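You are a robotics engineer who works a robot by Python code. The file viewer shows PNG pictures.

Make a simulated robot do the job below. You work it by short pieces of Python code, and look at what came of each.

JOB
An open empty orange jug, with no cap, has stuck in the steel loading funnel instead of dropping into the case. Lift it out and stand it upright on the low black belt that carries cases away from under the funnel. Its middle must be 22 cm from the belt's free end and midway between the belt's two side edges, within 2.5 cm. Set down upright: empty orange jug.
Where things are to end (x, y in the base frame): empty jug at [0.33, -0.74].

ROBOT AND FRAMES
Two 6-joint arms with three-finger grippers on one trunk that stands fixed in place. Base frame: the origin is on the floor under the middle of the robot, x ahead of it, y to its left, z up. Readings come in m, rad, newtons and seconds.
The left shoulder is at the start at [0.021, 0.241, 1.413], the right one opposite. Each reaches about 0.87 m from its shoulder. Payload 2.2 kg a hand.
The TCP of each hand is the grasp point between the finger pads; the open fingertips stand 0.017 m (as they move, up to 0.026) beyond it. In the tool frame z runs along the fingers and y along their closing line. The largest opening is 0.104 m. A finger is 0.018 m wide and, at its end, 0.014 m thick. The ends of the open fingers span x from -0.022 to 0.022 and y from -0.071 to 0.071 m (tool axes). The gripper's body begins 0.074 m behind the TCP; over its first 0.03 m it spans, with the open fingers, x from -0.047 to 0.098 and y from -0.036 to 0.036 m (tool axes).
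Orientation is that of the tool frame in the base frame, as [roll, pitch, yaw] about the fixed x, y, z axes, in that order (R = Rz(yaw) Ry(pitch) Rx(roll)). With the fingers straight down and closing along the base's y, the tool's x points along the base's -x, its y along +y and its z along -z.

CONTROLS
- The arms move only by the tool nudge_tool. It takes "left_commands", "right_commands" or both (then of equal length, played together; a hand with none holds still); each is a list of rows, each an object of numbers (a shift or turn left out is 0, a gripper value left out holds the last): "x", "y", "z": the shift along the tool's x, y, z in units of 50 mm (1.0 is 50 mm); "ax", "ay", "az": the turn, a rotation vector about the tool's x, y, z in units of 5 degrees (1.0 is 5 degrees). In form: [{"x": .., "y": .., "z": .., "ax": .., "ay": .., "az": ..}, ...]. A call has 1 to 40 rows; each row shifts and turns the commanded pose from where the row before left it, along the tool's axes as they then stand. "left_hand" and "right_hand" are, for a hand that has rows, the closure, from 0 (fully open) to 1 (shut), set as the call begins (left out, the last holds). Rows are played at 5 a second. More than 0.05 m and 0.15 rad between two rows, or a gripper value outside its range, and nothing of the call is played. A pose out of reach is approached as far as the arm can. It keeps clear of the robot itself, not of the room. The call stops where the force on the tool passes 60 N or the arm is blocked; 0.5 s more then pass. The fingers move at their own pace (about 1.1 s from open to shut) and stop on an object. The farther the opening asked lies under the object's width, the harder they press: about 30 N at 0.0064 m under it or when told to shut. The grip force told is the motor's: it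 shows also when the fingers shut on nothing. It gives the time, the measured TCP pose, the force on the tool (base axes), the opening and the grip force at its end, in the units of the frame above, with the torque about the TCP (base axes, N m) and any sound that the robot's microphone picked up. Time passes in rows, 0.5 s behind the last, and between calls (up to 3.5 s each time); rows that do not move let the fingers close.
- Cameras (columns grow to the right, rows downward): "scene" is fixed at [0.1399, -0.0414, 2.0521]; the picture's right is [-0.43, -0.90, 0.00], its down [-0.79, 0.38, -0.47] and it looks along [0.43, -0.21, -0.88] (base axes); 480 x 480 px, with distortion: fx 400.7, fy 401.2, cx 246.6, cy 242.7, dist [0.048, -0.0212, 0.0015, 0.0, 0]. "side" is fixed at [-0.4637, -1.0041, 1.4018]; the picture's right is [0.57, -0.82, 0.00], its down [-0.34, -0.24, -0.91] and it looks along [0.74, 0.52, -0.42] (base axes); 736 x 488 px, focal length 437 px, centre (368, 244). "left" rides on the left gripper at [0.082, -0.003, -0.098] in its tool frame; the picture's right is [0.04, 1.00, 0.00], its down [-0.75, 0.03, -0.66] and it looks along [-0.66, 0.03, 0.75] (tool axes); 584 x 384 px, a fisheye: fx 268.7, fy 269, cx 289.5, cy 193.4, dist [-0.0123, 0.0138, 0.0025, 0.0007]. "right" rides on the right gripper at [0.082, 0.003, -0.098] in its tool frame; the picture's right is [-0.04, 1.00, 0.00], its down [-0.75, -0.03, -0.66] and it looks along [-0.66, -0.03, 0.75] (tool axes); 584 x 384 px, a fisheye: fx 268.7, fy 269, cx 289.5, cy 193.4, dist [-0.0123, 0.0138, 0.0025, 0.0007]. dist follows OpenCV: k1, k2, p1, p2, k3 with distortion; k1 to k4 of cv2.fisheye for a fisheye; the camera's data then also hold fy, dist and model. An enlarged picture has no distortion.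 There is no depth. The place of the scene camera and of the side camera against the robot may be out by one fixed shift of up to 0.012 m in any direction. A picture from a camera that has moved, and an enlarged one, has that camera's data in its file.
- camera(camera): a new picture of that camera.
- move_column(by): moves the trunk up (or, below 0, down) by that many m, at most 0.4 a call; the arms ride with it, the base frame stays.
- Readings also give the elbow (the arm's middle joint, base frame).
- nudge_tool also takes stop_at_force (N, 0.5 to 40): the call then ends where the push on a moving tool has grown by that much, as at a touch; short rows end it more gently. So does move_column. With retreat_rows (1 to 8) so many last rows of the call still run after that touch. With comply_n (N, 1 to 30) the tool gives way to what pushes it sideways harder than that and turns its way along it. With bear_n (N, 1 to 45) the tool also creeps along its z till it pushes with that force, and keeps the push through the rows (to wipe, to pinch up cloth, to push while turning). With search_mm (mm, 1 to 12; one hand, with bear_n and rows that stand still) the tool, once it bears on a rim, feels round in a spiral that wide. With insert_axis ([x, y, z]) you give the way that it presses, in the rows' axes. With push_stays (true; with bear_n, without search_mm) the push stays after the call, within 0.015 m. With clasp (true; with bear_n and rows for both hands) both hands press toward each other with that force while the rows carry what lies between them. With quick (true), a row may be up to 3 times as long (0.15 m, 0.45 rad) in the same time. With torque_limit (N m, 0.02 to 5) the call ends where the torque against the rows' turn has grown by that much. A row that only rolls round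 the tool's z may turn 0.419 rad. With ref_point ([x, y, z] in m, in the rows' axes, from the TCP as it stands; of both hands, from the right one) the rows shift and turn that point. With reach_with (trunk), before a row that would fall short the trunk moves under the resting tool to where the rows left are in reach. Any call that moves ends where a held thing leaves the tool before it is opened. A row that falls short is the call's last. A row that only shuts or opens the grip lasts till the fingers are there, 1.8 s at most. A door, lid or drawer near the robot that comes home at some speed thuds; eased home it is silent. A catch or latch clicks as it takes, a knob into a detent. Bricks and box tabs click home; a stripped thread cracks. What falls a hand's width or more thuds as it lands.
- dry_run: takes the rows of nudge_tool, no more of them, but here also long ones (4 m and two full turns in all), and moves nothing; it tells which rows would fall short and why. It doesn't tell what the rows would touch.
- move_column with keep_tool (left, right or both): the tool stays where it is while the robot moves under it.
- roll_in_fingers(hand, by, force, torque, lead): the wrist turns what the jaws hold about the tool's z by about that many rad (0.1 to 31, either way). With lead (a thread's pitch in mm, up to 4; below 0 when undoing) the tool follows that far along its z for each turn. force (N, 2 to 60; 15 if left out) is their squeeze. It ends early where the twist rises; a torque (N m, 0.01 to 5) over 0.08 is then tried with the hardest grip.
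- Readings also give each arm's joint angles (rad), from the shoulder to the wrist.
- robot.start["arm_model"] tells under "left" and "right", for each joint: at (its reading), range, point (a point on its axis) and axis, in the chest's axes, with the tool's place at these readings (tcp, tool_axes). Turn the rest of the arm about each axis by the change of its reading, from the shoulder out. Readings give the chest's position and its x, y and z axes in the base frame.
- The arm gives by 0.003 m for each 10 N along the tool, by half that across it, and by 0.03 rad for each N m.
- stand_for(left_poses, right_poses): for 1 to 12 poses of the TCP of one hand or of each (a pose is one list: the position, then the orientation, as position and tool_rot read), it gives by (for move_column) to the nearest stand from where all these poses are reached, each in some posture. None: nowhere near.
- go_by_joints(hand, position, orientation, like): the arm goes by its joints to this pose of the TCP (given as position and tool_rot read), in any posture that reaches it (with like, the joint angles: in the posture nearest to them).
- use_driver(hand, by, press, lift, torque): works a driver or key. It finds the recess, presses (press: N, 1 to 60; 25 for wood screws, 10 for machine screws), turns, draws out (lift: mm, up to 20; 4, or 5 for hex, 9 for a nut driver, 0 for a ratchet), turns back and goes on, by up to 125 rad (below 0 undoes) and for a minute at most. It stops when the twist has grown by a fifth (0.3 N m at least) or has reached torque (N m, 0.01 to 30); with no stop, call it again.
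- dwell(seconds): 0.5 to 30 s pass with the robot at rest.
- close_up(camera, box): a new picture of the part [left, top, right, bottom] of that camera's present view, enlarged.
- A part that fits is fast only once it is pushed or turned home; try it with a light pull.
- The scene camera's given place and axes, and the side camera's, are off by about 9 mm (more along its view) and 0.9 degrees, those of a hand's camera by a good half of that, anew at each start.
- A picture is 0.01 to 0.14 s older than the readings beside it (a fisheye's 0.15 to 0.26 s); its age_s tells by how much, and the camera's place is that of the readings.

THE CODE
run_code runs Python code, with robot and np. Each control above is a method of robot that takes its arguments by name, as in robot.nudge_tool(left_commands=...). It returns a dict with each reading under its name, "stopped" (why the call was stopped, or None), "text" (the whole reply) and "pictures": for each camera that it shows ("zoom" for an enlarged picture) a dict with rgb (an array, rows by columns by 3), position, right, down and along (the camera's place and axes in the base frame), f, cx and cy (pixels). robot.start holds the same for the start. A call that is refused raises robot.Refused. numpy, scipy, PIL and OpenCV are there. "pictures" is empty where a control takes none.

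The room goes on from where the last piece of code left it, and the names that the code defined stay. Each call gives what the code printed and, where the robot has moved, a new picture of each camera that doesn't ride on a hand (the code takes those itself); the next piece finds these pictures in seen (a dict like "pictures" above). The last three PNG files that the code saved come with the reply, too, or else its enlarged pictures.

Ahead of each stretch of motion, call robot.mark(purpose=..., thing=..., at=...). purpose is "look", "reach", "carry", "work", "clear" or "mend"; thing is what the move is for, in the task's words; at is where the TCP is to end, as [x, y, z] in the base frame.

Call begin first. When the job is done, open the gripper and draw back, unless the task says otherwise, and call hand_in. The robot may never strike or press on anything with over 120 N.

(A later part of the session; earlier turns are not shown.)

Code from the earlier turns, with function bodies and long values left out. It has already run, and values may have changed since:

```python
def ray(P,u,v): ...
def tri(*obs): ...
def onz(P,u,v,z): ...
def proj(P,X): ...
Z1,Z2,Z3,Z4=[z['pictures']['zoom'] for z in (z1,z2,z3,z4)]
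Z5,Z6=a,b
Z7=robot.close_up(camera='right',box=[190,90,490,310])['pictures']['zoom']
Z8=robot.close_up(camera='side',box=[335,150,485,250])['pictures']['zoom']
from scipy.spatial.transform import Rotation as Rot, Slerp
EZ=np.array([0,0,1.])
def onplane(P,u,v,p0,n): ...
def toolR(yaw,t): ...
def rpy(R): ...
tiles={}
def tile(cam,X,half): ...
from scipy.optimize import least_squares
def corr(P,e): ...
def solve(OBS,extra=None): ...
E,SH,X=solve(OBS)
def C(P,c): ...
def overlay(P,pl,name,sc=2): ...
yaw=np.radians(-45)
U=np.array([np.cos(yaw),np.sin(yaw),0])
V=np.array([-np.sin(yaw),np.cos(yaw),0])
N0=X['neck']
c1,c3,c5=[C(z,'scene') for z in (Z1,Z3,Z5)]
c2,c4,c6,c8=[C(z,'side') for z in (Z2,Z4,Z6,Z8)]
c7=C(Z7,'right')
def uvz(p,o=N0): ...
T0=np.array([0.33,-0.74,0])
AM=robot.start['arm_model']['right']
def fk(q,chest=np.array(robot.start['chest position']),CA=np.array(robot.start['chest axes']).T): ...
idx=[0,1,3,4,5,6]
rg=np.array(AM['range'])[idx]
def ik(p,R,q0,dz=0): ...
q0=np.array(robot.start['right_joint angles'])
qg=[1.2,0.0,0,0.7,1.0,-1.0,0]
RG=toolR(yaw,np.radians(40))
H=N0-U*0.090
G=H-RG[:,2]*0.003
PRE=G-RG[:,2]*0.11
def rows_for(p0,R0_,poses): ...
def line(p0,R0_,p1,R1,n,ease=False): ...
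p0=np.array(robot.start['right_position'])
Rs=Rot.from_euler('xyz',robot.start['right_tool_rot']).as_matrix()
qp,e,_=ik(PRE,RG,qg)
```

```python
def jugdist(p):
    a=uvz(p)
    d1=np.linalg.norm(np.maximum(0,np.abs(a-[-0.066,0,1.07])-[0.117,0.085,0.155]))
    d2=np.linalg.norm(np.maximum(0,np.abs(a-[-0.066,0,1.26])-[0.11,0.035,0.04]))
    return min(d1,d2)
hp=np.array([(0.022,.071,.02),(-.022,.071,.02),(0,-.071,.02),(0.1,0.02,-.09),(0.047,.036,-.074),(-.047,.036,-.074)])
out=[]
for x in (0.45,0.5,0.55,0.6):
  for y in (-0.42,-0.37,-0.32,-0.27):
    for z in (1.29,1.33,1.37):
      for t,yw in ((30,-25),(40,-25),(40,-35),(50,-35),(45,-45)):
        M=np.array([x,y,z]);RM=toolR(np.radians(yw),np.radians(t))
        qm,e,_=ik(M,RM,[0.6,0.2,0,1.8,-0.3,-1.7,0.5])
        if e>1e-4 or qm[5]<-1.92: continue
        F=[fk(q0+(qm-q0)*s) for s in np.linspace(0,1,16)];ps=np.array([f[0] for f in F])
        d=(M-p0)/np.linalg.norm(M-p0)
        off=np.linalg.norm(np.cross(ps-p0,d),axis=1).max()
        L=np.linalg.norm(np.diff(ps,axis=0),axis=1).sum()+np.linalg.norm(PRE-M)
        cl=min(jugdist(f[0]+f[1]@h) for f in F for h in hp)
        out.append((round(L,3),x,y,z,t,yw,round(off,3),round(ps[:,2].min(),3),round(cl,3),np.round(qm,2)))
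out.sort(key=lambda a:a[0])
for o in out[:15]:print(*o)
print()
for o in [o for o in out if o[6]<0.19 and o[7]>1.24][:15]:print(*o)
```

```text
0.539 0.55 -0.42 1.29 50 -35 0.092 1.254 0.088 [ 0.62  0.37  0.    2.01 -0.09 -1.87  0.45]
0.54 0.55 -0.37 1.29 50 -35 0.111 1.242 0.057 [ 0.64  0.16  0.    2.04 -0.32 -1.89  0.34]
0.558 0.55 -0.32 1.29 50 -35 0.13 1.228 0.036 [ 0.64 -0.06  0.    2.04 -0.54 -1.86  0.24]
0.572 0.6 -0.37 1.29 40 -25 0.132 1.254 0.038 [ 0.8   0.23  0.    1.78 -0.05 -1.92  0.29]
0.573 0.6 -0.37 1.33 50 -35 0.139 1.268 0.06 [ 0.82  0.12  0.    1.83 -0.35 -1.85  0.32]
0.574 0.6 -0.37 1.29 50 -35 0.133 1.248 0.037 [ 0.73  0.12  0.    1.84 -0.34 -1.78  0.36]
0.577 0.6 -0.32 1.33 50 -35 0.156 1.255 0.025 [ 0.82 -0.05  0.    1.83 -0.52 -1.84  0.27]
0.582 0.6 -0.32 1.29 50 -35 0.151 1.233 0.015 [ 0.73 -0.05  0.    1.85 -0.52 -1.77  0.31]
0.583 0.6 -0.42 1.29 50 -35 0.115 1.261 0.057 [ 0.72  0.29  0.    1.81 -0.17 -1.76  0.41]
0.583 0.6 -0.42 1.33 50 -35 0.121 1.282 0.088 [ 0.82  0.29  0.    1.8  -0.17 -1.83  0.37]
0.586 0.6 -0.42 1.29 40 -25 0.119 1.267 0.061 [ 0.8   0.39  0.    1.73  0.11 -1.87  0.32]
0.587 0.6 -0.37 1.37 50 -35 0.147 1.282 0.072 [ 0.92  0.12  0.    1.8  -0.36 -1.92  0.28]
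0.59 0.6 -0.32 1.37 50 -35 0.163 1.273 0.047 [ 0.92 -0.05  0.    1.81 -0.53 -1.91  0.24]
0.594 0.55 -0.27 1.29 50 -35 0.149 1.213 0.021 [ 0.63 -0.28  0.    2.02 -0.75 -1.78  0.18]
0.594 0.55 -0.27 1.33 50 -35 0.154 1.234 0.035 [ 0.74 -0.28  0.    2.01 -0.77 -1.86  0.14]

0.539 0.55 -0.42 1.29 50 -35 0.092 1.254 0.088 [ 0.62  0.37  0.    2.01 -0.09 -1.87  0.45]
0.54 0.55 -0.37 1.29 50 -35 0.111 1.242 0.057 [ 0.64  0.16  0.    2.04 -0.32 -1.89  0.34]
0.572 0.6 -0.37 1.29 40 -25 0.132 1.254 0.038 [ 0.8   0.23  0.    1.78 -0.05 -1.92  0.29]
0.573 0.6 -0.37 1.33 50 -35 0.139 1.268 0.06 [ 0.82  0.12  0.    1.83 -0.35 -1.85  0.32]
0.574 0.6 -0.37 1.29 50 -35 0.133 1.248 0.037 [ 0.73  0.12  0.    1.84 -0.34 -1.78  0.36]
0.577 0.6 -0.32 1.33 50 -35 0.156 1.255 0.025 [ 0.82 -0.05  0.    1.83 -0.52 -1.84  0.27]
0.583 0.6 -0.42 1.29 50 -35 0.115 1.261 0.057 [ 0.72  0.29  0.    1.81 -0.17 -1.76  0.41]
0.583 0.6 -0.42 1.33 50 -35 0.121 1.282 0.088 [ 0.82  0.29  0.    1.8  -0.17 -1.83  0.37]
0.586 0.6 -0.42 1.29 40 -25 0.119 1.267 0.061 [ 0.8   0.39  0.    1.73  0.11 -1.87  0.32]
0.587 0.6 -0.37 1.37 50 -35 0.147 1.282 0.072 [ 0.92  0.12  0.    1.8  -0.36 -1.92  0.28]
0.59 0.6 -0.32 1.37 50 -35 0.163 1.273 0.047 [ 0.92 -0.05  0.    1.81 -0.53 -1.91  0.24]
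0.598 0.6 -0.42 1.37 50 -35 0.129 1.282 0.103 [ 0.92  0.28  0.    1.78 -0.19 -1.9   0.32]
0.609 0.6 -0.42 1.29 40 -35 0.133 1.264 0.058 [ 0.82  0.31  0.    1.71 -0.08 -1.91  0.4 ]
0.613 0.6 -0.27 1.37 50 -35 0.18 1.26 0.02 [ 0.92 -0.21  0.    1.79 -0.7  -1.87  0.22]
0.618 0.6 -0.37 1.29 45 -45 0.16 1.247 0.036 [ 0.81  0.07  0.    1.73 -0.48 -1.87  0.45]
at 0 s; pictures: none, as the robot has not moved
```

```python
PRE=G-RG[:,2]*0.09
M=np.array([0.57,-0.42,1.33]);RM=toolR(np.radians(-35),np.radians(50))
qm,e,_=ik(M,RM,[0.6,0.2,0,1.8,-0.3,-1.7,0.5]);print(qm,e)
F=[fk(q0+(qm-q0)*s) for s in np.linspace(0,1,11)]
for f in F:print(f[0],round(min(jugdist(f[0]+f[1]@h) for h in hp),3))
def bez(P,Ra,Rb,n):
    sl=Slerp([0,1],Rot.from_matrix([Ra,Rb]));s=np.linspace(0,1,n+1)[1:];s=0.4*s+0.6*(1-np.cos(np.pi*s))/2
    o=[]
    for a in s:
        Q=[np.array(p) for p in P]
        while len(Q)>1:Q=[(1-a)*Q[i]+a*Q[i+1] for i in range(len(Q)-1)]
        o.append((Q[0],sl(min(a,1)).as_matrix()))
    return o
mid=(M+PRE)/2+EZ*0.025
q=qm
for p,R in bez([M,mid,PRE],RM,RG,10):
    q,e,el=ik(p,R,q);print(uvz(p),q,round(e,4),round(min(jugdist(p+R@h) for h in hp),3))
f=lambda p,R:list(map(float,[*p,*rpy(R)]))
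print(robot.stand_for(right_poses=[f(M,RM),f(PRE,RG),f(G,RG),f(G+EZ*0.09,RG)])['text'])
print(robot.stand_for(right_poses=[f(T0-U*0.026+EZ*0.815,RG),f(T0-U*0.026+EZ*0.9,RG)])['text'])
```

```text
[ 0.7641  0.3317  0.      1.9206 -0.1306 -1.906   0.384 ] 8.94886622327337e-10
[ 0.3576 -0.4091  1.282 ] 0.252
[ 0.3748 -0.4421  1.282 ] 0.246
[ 0.3957 -0.4704  1.28  ] 0.239
[ 0.4197 -0.4928  1.2776] 0.23
[ 0.4457 -0.5084  1.2761] 0.22
[ 0.4724 -0.5163  1.2767] 0.204
[ 0.4986 -0.5157  1.2799] 0.185
[ 0.5228 -0.5061  1.2863] 0.163
[ 0.5438 -0.4869  1.2964] 0.142
[ 0.56   -0.458   1.3109] 0.116
[ 0.57 -0.42  1.33] 0.1
[-0.1205 -0.2093  1.334 ] [ 0.7959  0.2805  0.      1.8894 -0.1877 -1.9123  0.3629] 0.0 0.096
[-0.1231 -0.191   1.3394] [ 0.8402  0.2101  0.      1.8388 -0.2669 -1.9151  0.3416] 0.0 0.086
[-0.1264 -0.1675  1.3454] [ 0.8926  0.1308  0.      1.7679 -0.3557 -1.9104  0.3315] 0.0 0.064
[-0.1302 -0.1401  1.3509] [ 0.949   0.0527  0.      1.6773 -0.4407 -1.8974  0.3419] 0.0 0.041
[-0.1343 -0.1107  1.3551] [ 1.0069 -0.0169  0.      1.5697 -0.5116 -1.8786  0.3754] 0.0 0.026
[-0.1384 -0.0813  1.3576] [ 1.0647 -0.0738  0.      1.4503 -0.5634 -1.8565  0.4284] 0.0 0.028
[-0.1422 -0.054   1.3583] [ 1.121  -0.1173  0.      1.3262 -0.5958 -1.8328  0.4927] 0.0 0.029
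[-0.1455 -0.0304  1.3577] [ 1.1734 -0.1484  0.      1.2065 -0.6124 -1.8087  0.5585] 0.0 0.029
[-0.1481 -0.0121  1.3564] [ 1.2184 -0.169   0.      1.1025 -0.6182 -1.7863  0.6163] 0.0 0.036
[-0.1498 -0.      1.3552] [ 1.2513 -0.1811  0.      1.0266 -0.6186 -1.7688  0.658 ] 0.0 0.044
by: None
by: 0.0
at 0 s; pictures: scene, side
```

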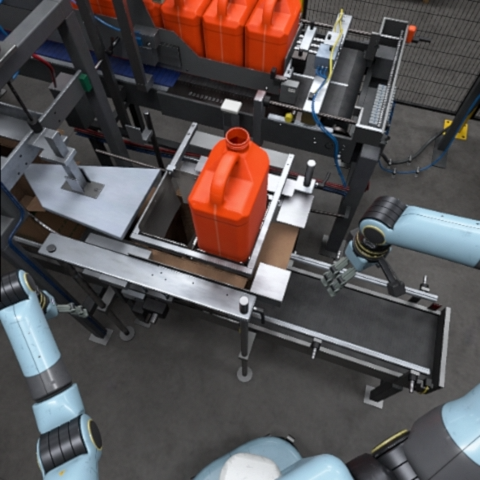

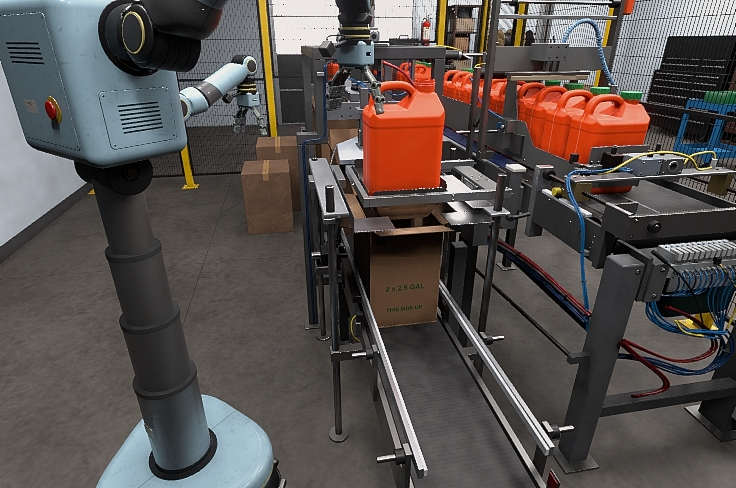

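```python
def sf(*ps): return robot.stand_for(right_poses=[f(*a) for a in ps])['text']
print('M',sf((M,RM)))
for t in (40,45,50):
    R=toolR(yaw,np.radians(t))
    print(t,'PRE',sf((G-R[:,2]*0.09,R)),'G',sf((G,R)),'lift',sf((G+EZ*0.09,R)),'place',sf((T0-U*0.026+EZ*0.815,R)))
for m,yw,t in [([0.58,-0.42,1.33],-35,55),([0.58,-0.42,1.33],-30,55),([0.59,-0.42,1.33],-35,50),([0.58,-0.42,1.31],-35,50)]:
    R=toolR(np.radians(yw),np.radians(t));print(m,yw,t,sf((np.array(m),R)),ik(np.array(m),R,qm)[0])
```

```text
M by: 0.0
40 PRE by: 0.1 G by: None lift by: None place by: -0.1
45 PRE by: 0.0 G by: 0.0 lift by: 0.1 place by: -0.1
50 PRE by: 0.0 G by: 0.0 lift by: 0.1 place by: -0.1
[0.58, -0.42, 1.33] -35 55 by: 0.0 [ 0.7291  0.3089  0.      1.9287 -0.1879 -1.8006  0.3812]
[0.58, -0.42, 1.33] -30 55 by: 0.0 [ 0.7112  0.3704  0.      1.9498 -0.0585 -1.7819  0.3737]
[0.59, -0.42, 1.33] -35 50 by: 0.0 [ 0.7982  0.3026  0.      1.8421 -0.1589 -1.8577  0.3713]
[0.58, -0.42, 1.31] -35 50 by: 0.0 [ 0.7306  0.3196  0.      1.8896 -0.1409 -1.8446  0.3993]
at 0 s; pictures: scene, side
```

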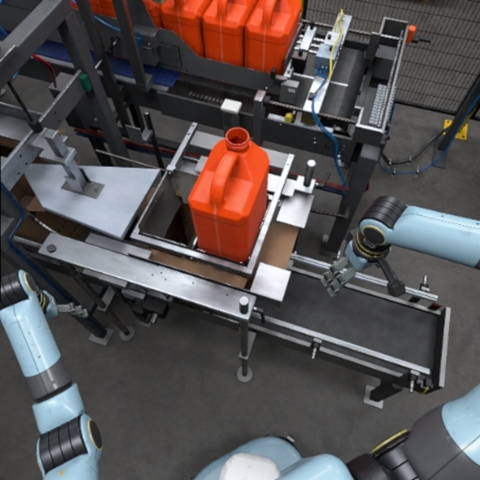

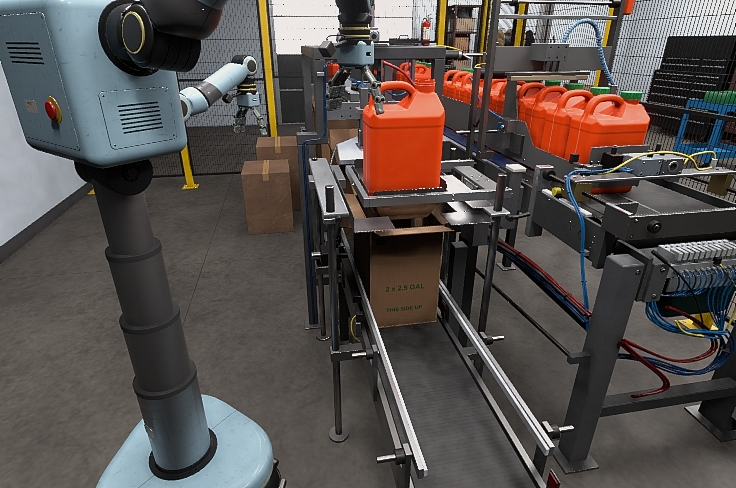

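```python
M=np.array([0.575,-0.415,1.34]);RM=toolR(np.radians(-35),np.radians(52))
qm,e,_=ik(M,RM,qm);print(qm,e)
robot.mark(purpose='reach',thing='empty orange jug',at=[float(a) for a in G])
r=robot.go_by_joints(hand='right',position=[float(a) for a in M],orientation=[float(a) for a in rpy(RM)],like=[float(a) for a in qm])
print(r['text'])
def pose(r): return np.array(r['right_position']),Rot.from_euler('xyz',r['right_tool_rot']).as_matrix()
R1=robot.camera(camera='right')['pictures']['right']
overlay(C(R1,'right'),[([N0,H,X['corner'],X['post']],(0,255,0))],'a.png')
pc,Rc=pose(r)
for t in (40,45,50):
    R=toolR(yaw,np.radians(t));pre=G-R[:,2]*0.09;up=G+EZ*0.09
    base=T0+U*((G-T0)@U)
    path=line(pc,Rc,pre,R,5)+line(pre,R,G,R,2)+line(G,R,up,R,3)+bez([up,base+V*0.25+EZ*1.40,base+V*0.22+EZ*1.35,base+V*0.2+EZ*1.0,base+EZ*0.9],R,R,24)+line(base+EZ*0.9,R,base+EZ*0.80,R,3)
    print(t,robot.dry_run(right_commands=rows_for(pc,Rc,path))['text'])
```

```text
[ 0.779   0.3007  0.      1.9197 -0.1772 -1.8842  0.362 ] 1.795043265237795e-11
Traceback (most recent call last):
  File "code14", line 5, in <module>
    r=robot.go_by_joints(hand='right',position=[float(a) for a in M],orientation=[float(a) for a in rpy(RM)],like=[float(a) for a in qm])
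Refused: it found no way there; nothing moved
at 0 s; pictures: scene, side
```

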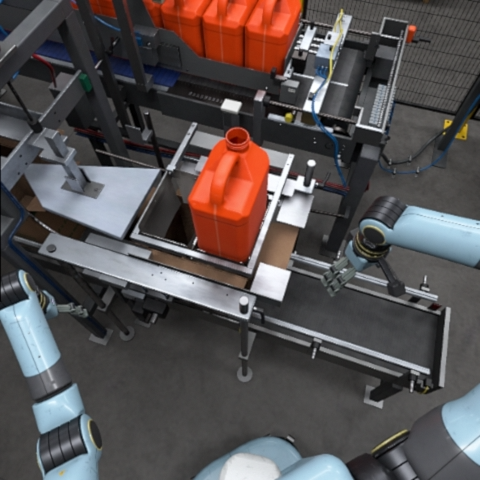

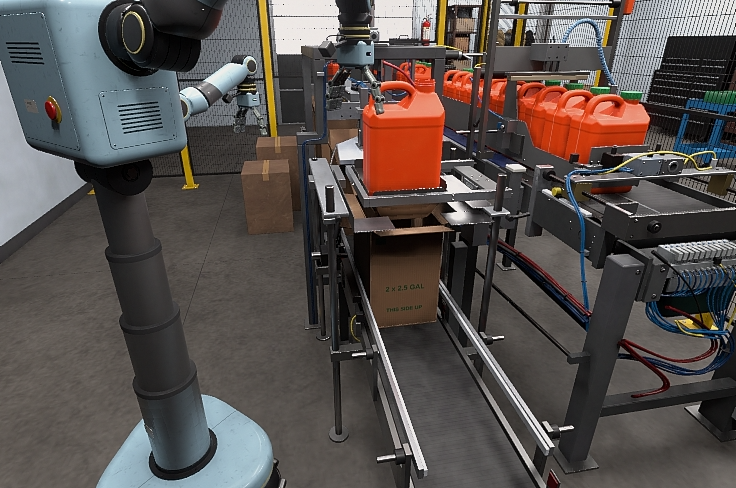

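```python
off0=p0-fk(q0)[0]
def jpath(qa,qb,n): return [(fk(qa+(qb-qa)*s)[0]+off0,fk(qa+(qb-qa)*s)[1]) for s in np.linspace(0,1,n+1)[1:]]
def orth(R): return Rot.from_matrix(R).as_matrix()
path=[(p,orth(R)) for p,R in jpath(q0,qm,20)]
print(robot.dry_run(right_commands=rows_for(p0,Rs,path))['text'])
R45=toolR(yaw,np.radians(45))
path2=path+line(path[-1][0],path[-1][1],G-R45[:,2]*0.09,R45,8)+line(G-R45[:,2]*0.09,R45,G,R45,3)
d=robot.dry_run(right_commands=rows_for(p0,Rs,path2));print(d['text'],[k for k in d])
print(robot.dry_run(right_commands=rows_for(p0,Rs,line(p0,Rs,M,RM,10)))['text'])
```

```text
every row is in reach
every row is in reach ['stopped', 'text', 'every row is in reach', 'pictures']
right hand would fall short: row 6, 7, 8, 9, 10 (row 6: joint 2 at its end (1 is at the shoulder); short by 0.006 m and 0.035 rad; another posture of the arm reaches the last pose; with reach_with the robot looks for a place from which the rows are in reach)
at 0 s; pictures: scene, side
```

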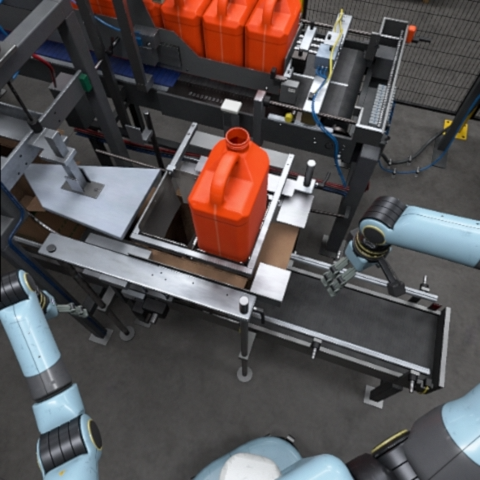

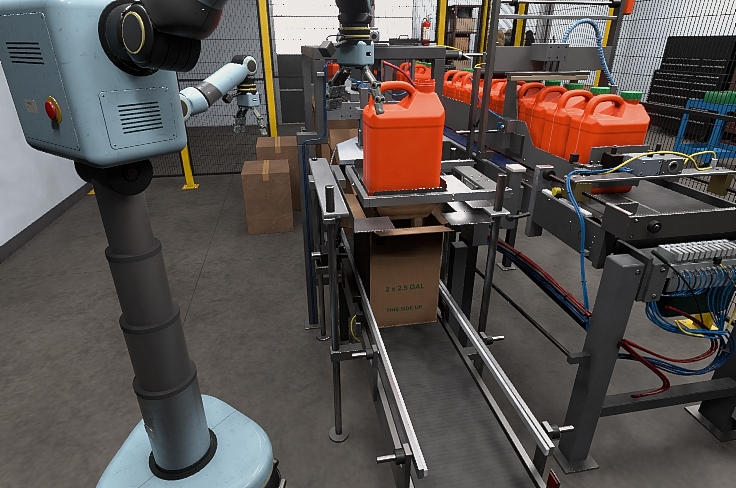

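```python
for t in (35,40,45,50):
    R=toolR(yaw,np.radians(t));pre=G-R[:,2]*0.09;up=G+EZ*0.09
    base=T0+U*((G-T0)@U)
    pa=[(p,orth(R_)) for p,R_ in jpath(q0,qm,20)]
    pa+=line(*pa[-1],pre,R,3)+line(pre,R,G,R,1)+line(G,R,up,R,2)+bez([up,base+V*0.25+EZ*1.40,base+V*0.22+EZ*1.35,base+V*0.2+EZ*1.0,base+EZ*0.9],R,R,12)+line(base+EZ*0.9,R,base+EZ*0.80,R,2)
    print(t,len(pa),robot.dry_run(right_commands=rows_for(p0,Rs,pa))['text'])
```

```text
35 40 right hand would fall short: row 29, 30, 31, 32, 33, 34 (row 29: joint 5 at its end (1 is at the shoulder); short by 0.059 m and 0.0 rad; another posture of the arm reaches the last pose; with reach_with the robot looks for a place from which the rows are in reach)
40 40 right hand would fall short: row 29, 30, 31, 32 (row 29: joint 5 at its end (1 is at the shoulder); short by 0.026 m and 0.0 rad; another posture of the arm reaches the last pose; with reach_with the robot looks for a place from which the rows are in reach)
45 40 right hand would fall short: row 30, 31 (row 30: joint 5 at its end (1 is at the shoulder); short by 0.038 m and 0.0 rad; another posture of the arm reaches the last pose; with reach_with the robot looks for a place from which the rows are in reach)
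50 40 every row is in reach
at 0 s; pictures: scene, side
```

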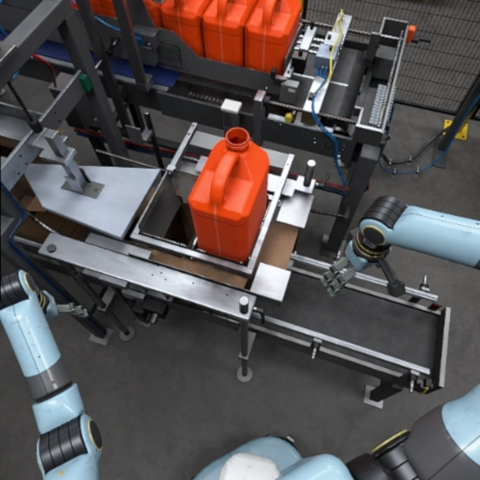

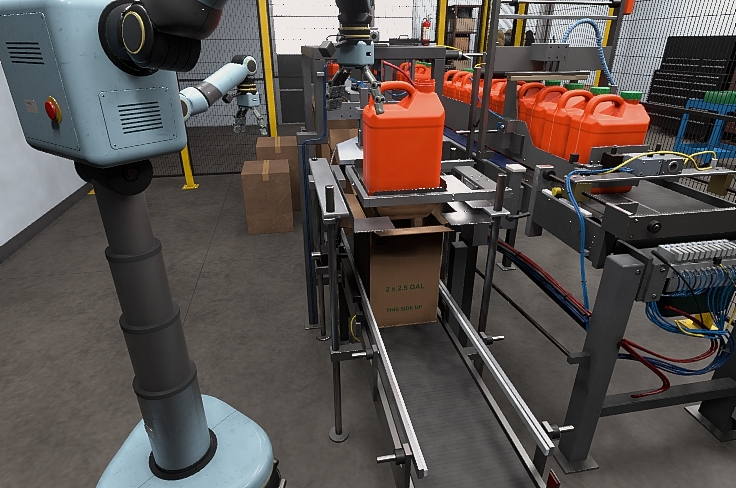

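```python
RG=toolR(yaw,np.radians(49))
G=N0-U*0.092;G[2]=1.283
PRE=G+(-U*0.055+EZ*0.07)
qp,e,_=ik(PRE-off0,RG,qg);print(qp,e)
def bq(Q,a):
    Q=list(Q)
    while len(Q)>1:Q=[(1-a)*Q[i]+a*Q[i+1] for i in range(len(Q)-1)]
    return Q[0]
from scipy.optimize import minimize
ss=np.linspace(0,1,25)
def mk(x):
    a=q0+(qp-q0)/3;b=q0+2*(qp-q0)/3;a[idx]+=x[:6];b[idx]+=x[6:]
    return [q0,a,b,qp]
def cost(x):
    qs=np.array([bq(mk(x),s) for s in ss]);F=[fk(q) for q in qs];ps=np.array([f_[0] for f_ in F])
    cl=np.array([min(jugdist(f_[0]+f_[1]@h) for h in hp) for f_ in F])
    ro=Rot.from_matrix([F[i][1].T@F[i+1][1] for i in range(24)]).magnitude()
    return 24*(np.diff(ps,axis=0)**2).sum()+0.03*24*(ro**2).sum()+300*(np.maximum(0,0.04-cl)**2).sum()+5*(np.maximum(0,-1.85-qs[:,5])**2).sum()+0.03*(x**2).sum()
sol=minimize(cost,np.zeros(12),method='L-BFGS-B',options=dict(maxiter=40));print(sol.x,sol.fun)
n=26;s=np.linspace(0,1,n+1)[1:];s=0.5*s+0.5*(1-np.cos(np.pi*s))/2
qs=[bq(mk(sol.x),a) for a in s]
path=[(fk(q)[0]+off0,orth(fk(q)[1])) for q in qs];path[-1]=(PRE,RG)
rows=rows_for(p0,Rs,path)
for q,(p,R),w in zip(qs,path,rows):print(p,np.round(q,2),round(min(jugdist(p+R@h) for h in hp),3),round(50*np.linalg.norm([w[k] for k in 'xyz'])),round(5*np.linalg.norm([w['a'+k] for k in 'xyz']),1))
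print(robot.dry_run(right_commands=rows)['text'])
```

```text
[ 1.1547 -0.2209  0.      1.1428 -0.76   -1.6608  0.6316] 1.0105983274270665e-12
[ 0.1561 -0.3198  0.2899  0.2704 -0.0988  0.2173  0.2115 -0.4634  0.6059
  0.141  -0.5948 -0.1376] 0.32856899882520735
[ 0.3624 -0.4119  1.2817] [-0.11  2.16  0.    2.08  2.06 -1.14  0.46] 0.247 5 2.9
[ 0.3674 -0.4155  1.2819] [-0.07  2.08  0.    2.08  2.   -1.16  0.48] 0.242 6 3.1
[ 0.3738 -0.4187  1.2817] [-0.02  1.98  0.    2.08  1.94 -1.19  0.5 ] 0.236 7 3.5
[ 0.3821 -0.4213  1.281 ] [ 0.03  1.88  0.    2.08  1.87 -1.22  0.52] 0.229 9 3.7
[ 0.3927 -0.4228  1.2801] [ 0.09  1.77  0.    2.07  1.79 -1.26  0.53] 0.22 11 4.0
[ 0.4061 -0.423   1.2793] [ 0.16  1.64  0.    2.07  1.7  -1.3   0.55] 0.208 13 4.2
[ 0.4223 -0.4216  1.2792] [ 0.22  1.52  0.    2.06  1.6  -1.35  0.56] 0.194 16 4.3
[ 0.4413 -0.4184  1.2803] [ 0.29  1.38  0.    2.06  1.49 -1.4   0.57] 0.177 19 4.4
[ 0.4629 -0.4137  1.2833] [ 0.36  1.25  0.    2.04  1.37 -1.45  0.57] 0.16 22 4.5
[ 0.4862 -0.4073  1.2883] [ 0.43  1.11  0.    2.03  1.24 -1.5   0.57] 0.143 25 4.4
[ 0.5106 -0.3996  1.2953] [ 0.5   0.98  0.    2.01  1.11 -1.55  0.57] 0.129 26 4.3
[ 0.535  -0.3906  1.3038] [ 0.57  0.84  0.    1.98  0.97 -1.6   0.57] 0.114 27 4.2
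[ 0.5587 -0.3804  1.3131] [ 0.64  0.71  0.    1.95  0.82 -1.65  0.57] 0.101 27 4.0
[ 0.581  -0.3692  1.3224] [ 0.71  0.59  0.    1.91  0.68 -1.69  0.56] 0.083 27 3.9
[ 0.6014 -0.357   1.3311] [ 0.77  0.47  0.    1.87  0.53 -1.73  0.56] 0.061 25 3.8
[ 0.6197 -0.344   1.3385] [ 0.82  0.36  0.    1.82  0.38 -1.76  0.56] 0.046 24 3.8
[ 0.6358 -0.3305  1.3443] [ 0.88  0.26  0.    1.76  0.23 -1.78  0.56] 0.042 22 3.8
[ 0.6497 -0.3168  1.3486] [ 0.93  0.17  0.    1.69  0.09 -1.79  0.56] 0.045 20 3.8
[ 0.6615 -0.3036  1.3514] [ 0.97  0.09  0.    1.62 -0.05 -1.79  0.56] 0.046 18 3.8
[ 0.6714 -0.2912  1.353 ] [ 1.01  0.02  0.    1.55 -0.18 -1.79  0.57] 0.045 16 3.9
[ 0.6797 -0.28    1.3538] [ 1.05 -0.04  0.    1.48 -0.3  -1.78  0.57] 0.042 14 3.9
[ 0.6867 -0.2701  1.354 ] [ 1.08 -0.09  0.    1.4  -0.41 -1.76  0.58] 0.039 12 3.9
[ 0.6927 -0.2617  1.3539] [ 1.1  -0.13  0.    1.33 -0.52 -1.74  0.59] 0.038 10 3.9
[ 0.6979 -0.2545  1.3537] [ 1.12 -0.17  0.    1.26 -0.61 -1.71  0.61] 0.039 9 3.8
[ 0.7026 -0.2485  1.3533] [ 1.14 -0.2   0.    1.2  -0.69 -1.69  0.62] 0.041 8 3.5
[ 0.7066 -0.2435  1.353 ] [ 1.15 -0.22  0.    1.14 -0.76 -1.66  0.63] 0.043 6 3.2
right hand would fall short: row 15, 16, 17, 18, 19, 20, 21, 22, 23, 24, 25, 26 (row 15: joint 2 at its end (1 is at the shoulder); short by 0.022 m and 0.052 rad; another posture of the arm reaches the last pose; with reach_with the robot looks for a place from which the rows are in reach)
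at 0 s; pictures: scene, side
```

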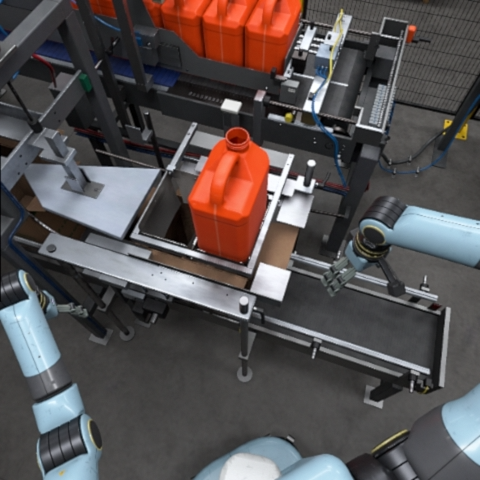

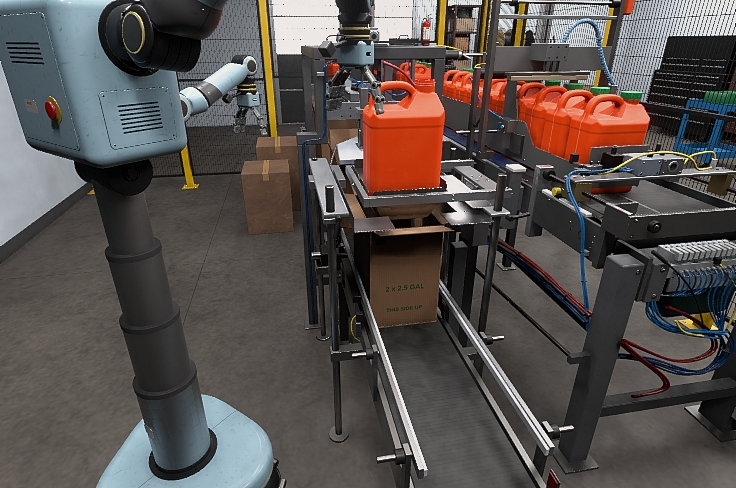

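```python
def build(n,amp,ph=0):
    s=np.linspace(0,1,n+1)[1:];s=0.5*s+0.5*(1-np.cos(np.pi*s))/2
    qs=[bq(mk(sol.x),a) for a in s]
    pa=[(fk(q)[0]+off0+np.array([0,-amp,0])*np.exp(-((q[1]-np.pi/2)/0.3)**2),orth(fk(q)[1])) for q in qs];pa[-1]=(PRE,RG)
    return pa
for amp in (0.001,0.0015,0.002,0.003,0.004,0.006):
    print(amp,[robot.dry_run(right_commands=rows_for(p0,Rs,build(n,amp)))['text'][:5] for n in (20,23,26,32,40)])
```

```text
0.001 ['right', 'right', 'every', 'every', 'every']
0.0015 ['right', 'every', 'every', 'every', 'every']
0.002 ['every', 'every', 'every', 'every', 'every']
0.003 ['every', 'every', 'every', 'every', 'every']
0.004 ['every', 'every', 'every', 'right', 'every']
0.006 ['every', 'every', 'every', 'right', 'every']
at 0 s; pictures: scene, side
```

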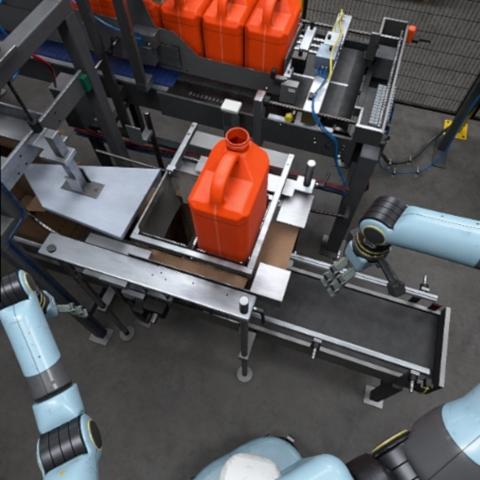

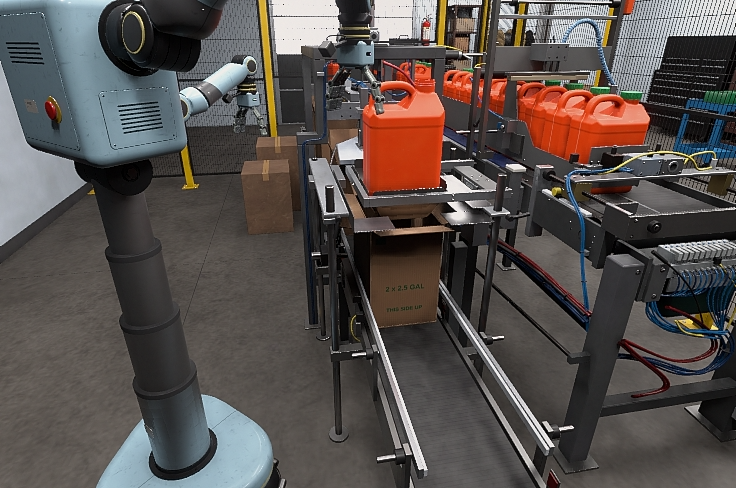

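```python
rows=rows_for(p0,Rs,build(26,0.0025))
t=robot.dry_run(right_commands=rows)['text'];print(t)
assert t.startswith('every')
robot.mark(purpose='reach',thing='empty orange jug',at=[float(a) for a in G])
r=robot.nudge_tool(right_commands=rows,right_hand=0.0)
print(r['text'])
def pose(r): return np.array(r['right_position']),Rot.from_euler('xyz',r['right_tool_rot']).as_matrix()
pc,Rc=pose(r);print(pc-PRE,np.degrees(Rot.from_matrix(Rc@RG.T).as_rotvec()))
R1=robot.camera(camera='right')['pictures']['right']
hl=[N0+U*u+EZ*(z-N0[2]) for u,z in [(-0.1725,1.2256),(-0.1735,1.2368),(-0.1685,1.2581),(-0.136,1.2919),(-0.1184,1.2951),(-0.093,1.2959),(-0.0726,1.2945),(-0.1823,1.1709),(-0.1823,1.1),(-0.1823,1.0)]]
def tips(pc,Rc): return [pc+Rc@np.array(a) for a in [(0,0,0),(.022,.052,.017),(-.022,.052,.017),(.009,-.052,.017),(-.009,-.052,.017)]]
overlay(C(R1,'right'),[([N0,X['corner'],X['post'],X['flapn']]+hl,(0,255,0)),(tips(pc,Rc),(0,255,255))],'a.png')
Za=robot.close_up(camera='side',box=[320,35,470,135])['pictures']['zoom']
overlay(C(Za,'side'),[([N0,G]+hl,(0,255,0)),(tips(pc,Rc),(0,255,255))],'b.png')
Zb=robot.close_up(camera='scene',box=[165,115,285,235])['pictures']['zoom']
overlay(C(Zb,'scene'),[([N0,G]+hl,(0,255,0)),(tips(pc,Rc),(0,255,255))],'c.png')
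```

```text
every row is in reach
clock: 1.9
left_position: [0.6141, 0.2407, 1.1227]
left_tool_rot: [3.141, 0.001, -3.141]
left_force: [0.3, -0.9, 0.5]
left_ft_torque: [-0.01, -0.02, -0.01]
left_opening: 0.1041
left_grasp_force: 0.0
left_joint angles: [0.927, 0.0, 0.0, 1.079, 0.0, -2.0, 0.0]
left_elbow: [0.3126, 0.2412, 1.2288]
right_position: [0.4006, -0.427, 1.2775]
right_tool_rot: [2.964, 0.291, 3.071]
right_force: [0.2, 0.8, 0.2]
right_ft_torque: [-0.04, -0.06, 0.0]
right_opening: 0.104
right_grasp_force: 0.1
right_joint angles: [0.182, 1.609, 0.0, 2.07, 1.684, -1.368, 0.55]
right_elbow: [0.0494, -0.5852, 1.4336]
right hand out of reach, approached as far as the arm can: row 6 (row 6: the arm can't take that pose from this posture; short by 0.005 m and 0.035 rad)
right joints allow a turn about the tool's z of: [2.443, -3.491]
trunk travel left (down, up): [-0.605, 0.137]
chest position: [0.0017, -0.0002, 1.4146]
chest axes: [[1.0, 0.0001, -0.0045], [-0.0001, 1.0, 0.0002], [0.0045, -0.0002, 1.0]]
[-0.306  -0.1835 -0.0755] [21.8411 26.4358 45.3528]
at 2 s; pictures: scene, side, a.png, b.png, c.png
```

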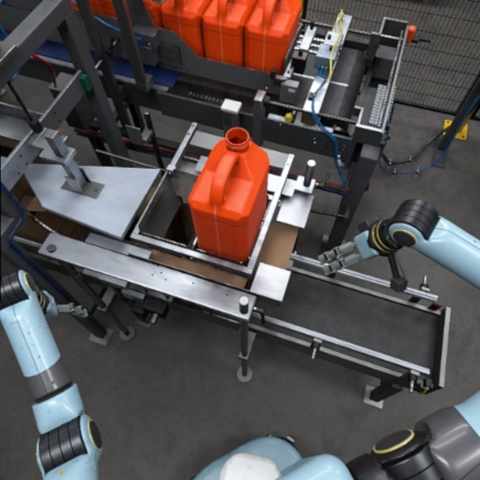

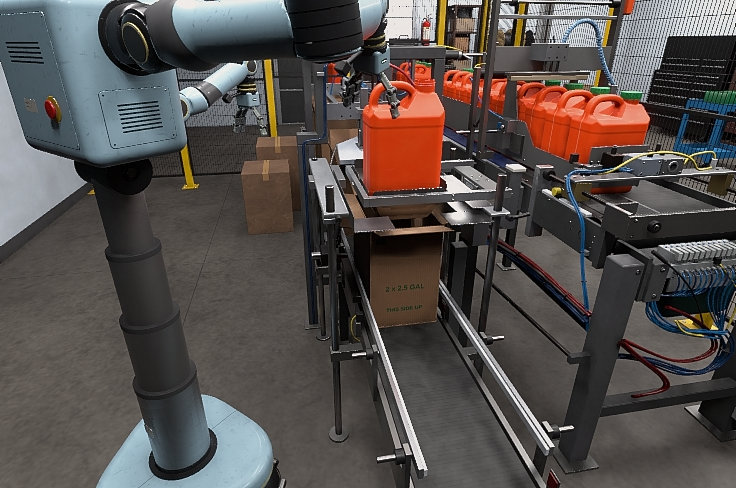

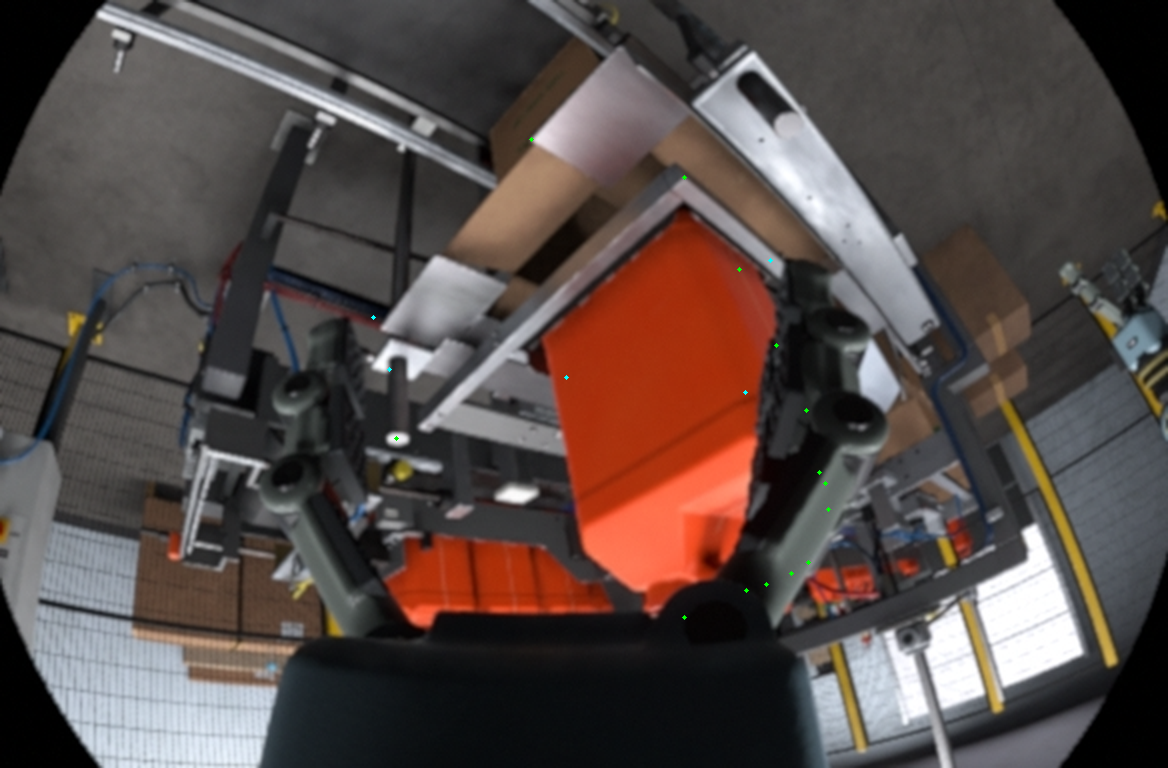

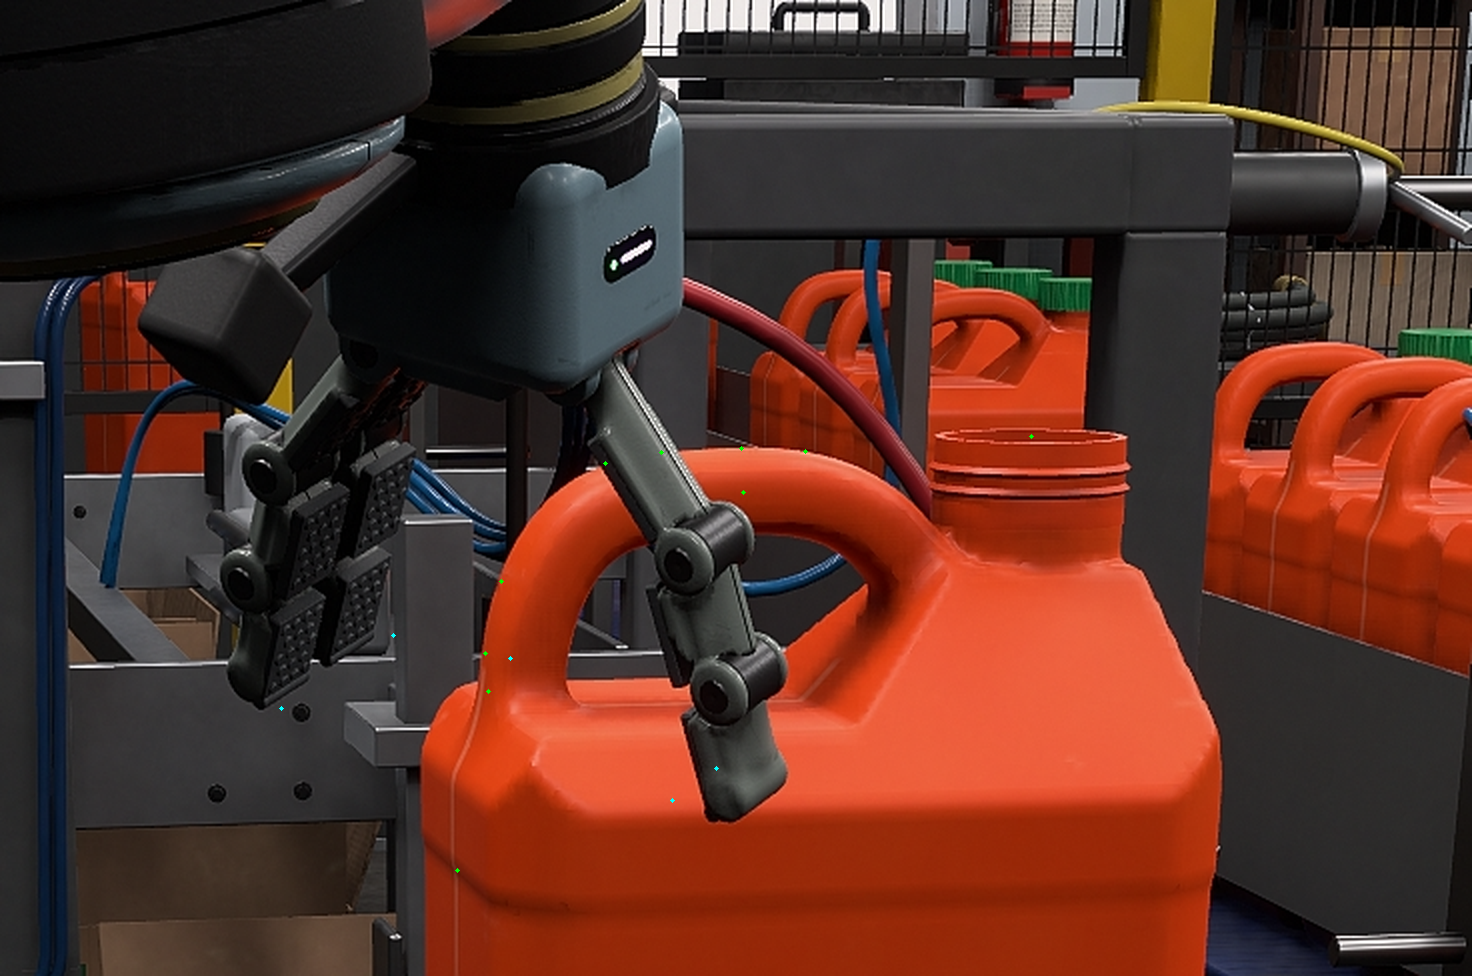

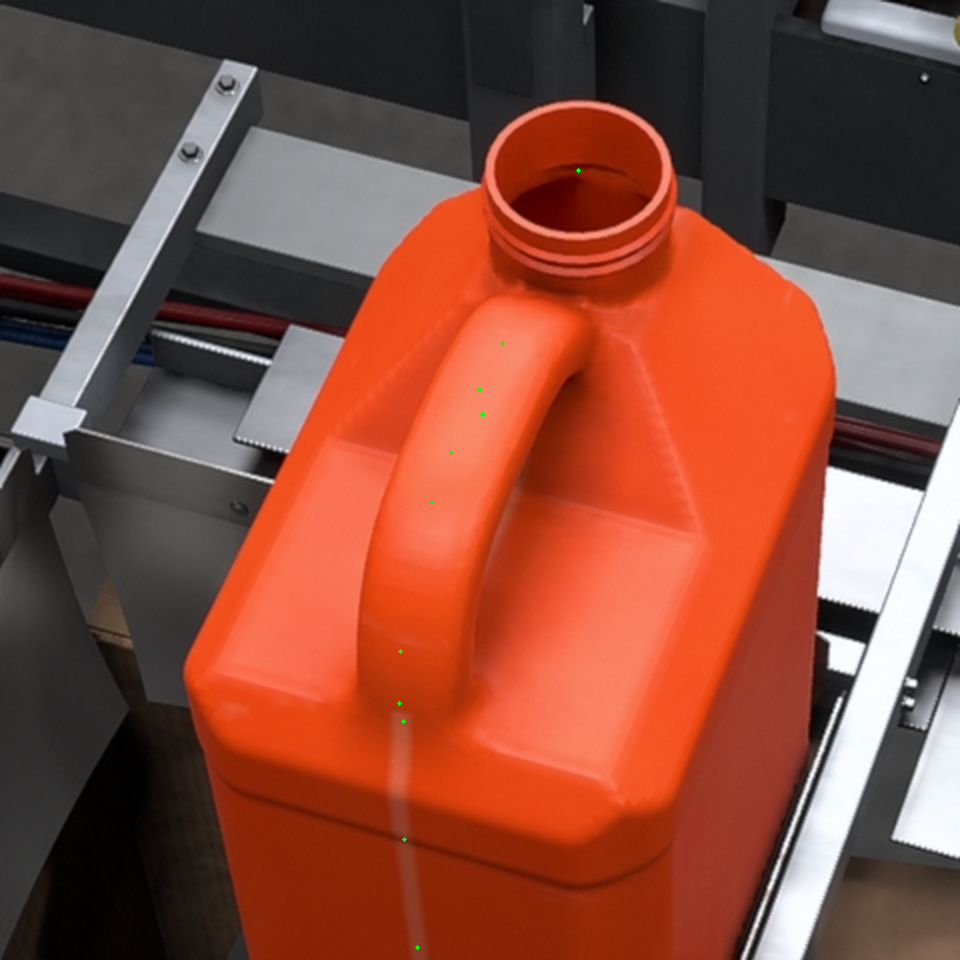

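```python
qc=np.array(r['right_joint angles'])
robot.mark(purpose='reach',thing='empty orange jug',at=[float(a) for a in G])
for k in (12,11,10,9,8):
    F=[fk(qc+(qs[k]-qc)*s) for s in np.linspace(0,1,11)]
    print(k,path[k][0],'clear',round(min(jugdist(f_[0]+f_[1]@h) for f_ in F for h in hp),3))
    try:
        r=robot.go_by_joints(hand='right',position=[float(a) for a in path[k][0]],orientation=[float(a) for a in rpy(path[k][1])],like=[float(a) for a in qs[k]])
        print(r['text']);kk=k;break
    except robot.Refused as e: print(e)
pc,Rc=pose(r)
rows=rows_for(pc,Rc,path[k+1:])
print(robot.dry_run(right_commands=rows)['text'])
```

```text
12 [ 0.5587 -0.3804  1.3131] clear 0.103
clock: 4.0
left_position: [0.614, 0.2404, 1.1228]
left_tool_rot: [3.141, 0.001, -3.141]
left_force: [0.5, 0.5, -0.6]
left_ft_torque: [0.0, 0.04, 0.0]
left_opening: 0.1041
left_grasp_force: 0.1
left_joint angles: [0.927, 0.0, 0.0, 1.079, -0.002, -2.004, 0.0]
left_elbow: [0.3137, 0.239, 1.2327]
right_position: [0.5588, -0.3809, 1.3131]
right_tool_rot: [2.727, 0.732, 2.722]
right_force: [-0.7, 0.0, 0.1]
right_ft_torque: [-0.01, -0.02, -0.01]
right_opening: 0.104
right_grasp_force: 0.1
right_joint angles: [-0.4, 2.435, 0.0, 1.953, 1.312, -0.136, 1.478]
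right_elbow: [0.1535, -0.4632, 1.6428]
trunk travel left (down, up): [-0.605, 0.137]
chest position: [0.0015, -0.0009, 1.4128]
chest axes: [[1.0, 0.0, -0.0043], [0.0, 1.0, 0.0003], [0.0043, -0.0003, 1.0]]
right hand would fall short: row 2, 3, 4, 5, 6, 7, 8, 9, 10, 11, 12, 13 (row 2: joint 2 at its end (1 is at the shoulder); short by 0.024 m and 0.07 rad; another posture of the arm reaches the last pose; with reach_with the robot looks for a place from which the rows are in reach)
at 4 s; pictures: scene, side
```

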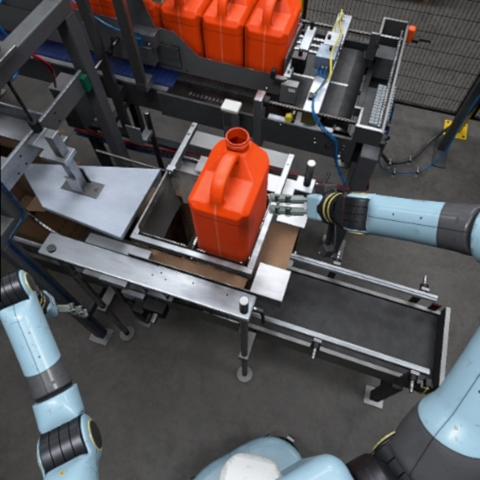

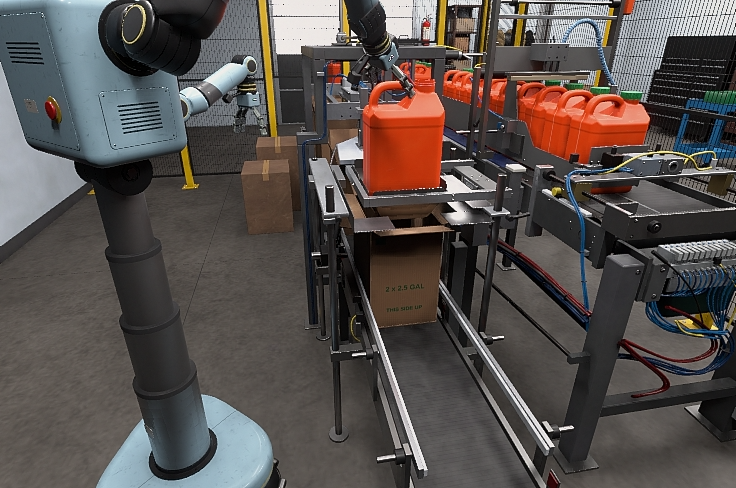

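```python
qc=np.array(r['right_joint angles']);pc,Rc=pose(r)
def evalj(qa,qb):
    F=[fk(qa+(qb-qa)*s) for s in np.linspace(0,1,31)];ps=np.array([f_[0] for f_ in F])
    a,b=ps[0],ps[-1];t=np.clip((ps-a)@(b-a)/((b-a)@(b-a)),0,1)
    off=np.linalg.norm(ps-a-np.outer(t,b-a),axis=1).max()
    return dict(off=round(off,3),sink=round(min(a[2],b[2])-ps[:,2].min(),3),clear=round(min(jugdist(f_[0]+f_[1]@h) for f_ in F for h in hp),3),L=round(np.linalg.norm(np.diff(ps,axis=0),axis=1).sum(),3))
def flip(q):
    q=q.copy();q[4]+=np.pi if q[4]<0 else -np.pi;q[5]*=-1;q[6]+=np.pi if q[6]<0 else -np.pi;return q
print('earlier',evalj(np.array([0.182,1.609,0,2.07,1.684,-1.368,0.55]),qs[12]),evalj(q0,qm))
for k in (14,15,16,18,20,22,25):
    print(k,np.round(qs[k],2),evalj(qc,qs[k]),evalj(qc,flip(qs[k])),sf(path[k]))
```

```text
earlier {'off': np.float64(0.025), 'sink': np.float64(0.0), 'clear': np.float64(0.103), 'L': np.float64(0.178)} {'off': np.float64(0.11), 'sink': np.float64(0.004), 'clear': np.float64(0.104), 'L': np.float64(0.337)}
14 [ 0.77  0.47  0.    1.87  0.53 -1.73  0.56] {'off': np.float64(0.167), 'sink': np.float64(0.008), 'clear': np.float64(0.062), 'L': np.float64(0.394)} {'off': np.float64(0.136), 'sink': np.float64(0.005), 'clear': np.float64(0.062), 'L': np.float64(0.394)} by: 0.0
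15 [ 0.82  0.36  0.    1.82  0.38 -1.76  0.56] {'off': np.float64(0.181), 'sink': np.float64(0.008), 'clear': np.float64(0.047), 'L': np.float64(0.443)} {'off': np.float64(0.132), 'sink': np.float64(0.004), 'clear': np.float64(0.047), 'L': np.float64(0.4)} by: 0.0
16 [ 0.88  0.26  0.    1.76  0.23 -1.78  0.56] {'off': np.float64(0.195), 'sink': np.float64(0.01), 'clear': np.float64(0.042), 'L': np.float64(0.496)} {'off': np.float64(0.13), 'sink': np.float64(0.006), 'clear': np.float64(0.043), 'L': np.float64(0.412)} by: 0.0
18 [ 0.97  0.09  0.    1.62 -0.05 -1.79  0.56] {'off': np.float64(0.227), 'sink': np.float64(0.018), 'clear': np.float64(0.026), 'L': np.float64(0.606)} {'off': np.float64(0.358), 'sink': np.float64(0.0), 'clear': np.float64(0.04), 'L': np.float64(0.997)} by: 0.0
20 [ 1.05 -0.04  0.    1.48 -0.3  -1.78  0.57] {'off': np.float64(0.26), 'sink': np.float64(0.031), 'clear': np.float64(0.012), 'L': np.float64(0.717)} {'off': np.float64(0.368), 'sink': np.float64(0.0), 'clear': np.float64(0.035), 'L': np.float64(1.046)} by: 0.0
22 [ 1.1  -0.13  0.    1.33 -0.52 -1.74  0.59] {'off': np.float64(0.29), 'sink': np.float64(0.047), 'clear': np.float64(0.0), 'L': np.float64(0.82)} {'off': np.float64(0.374), 'sink': np.float64(0.0), 'clear': np.float64(0.025), 'L': np.float64(1.078)} by: 0.1
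25 [ 1.15 -0.22  0.    1.14 -0.76 -1.66  0.63] {'off': np.float64(0.327), 'sink': np.float64(0.07), 'clear': np.float64(0.0), 'L': np.float64(0.945)} {'off': np.float64(0.379), 'sink': np.float64(0.0), 'clear': np.float64(0.003), 'L': np.float64(1.108)} by: 0.0
at 4 s; pictures: scene, side
```

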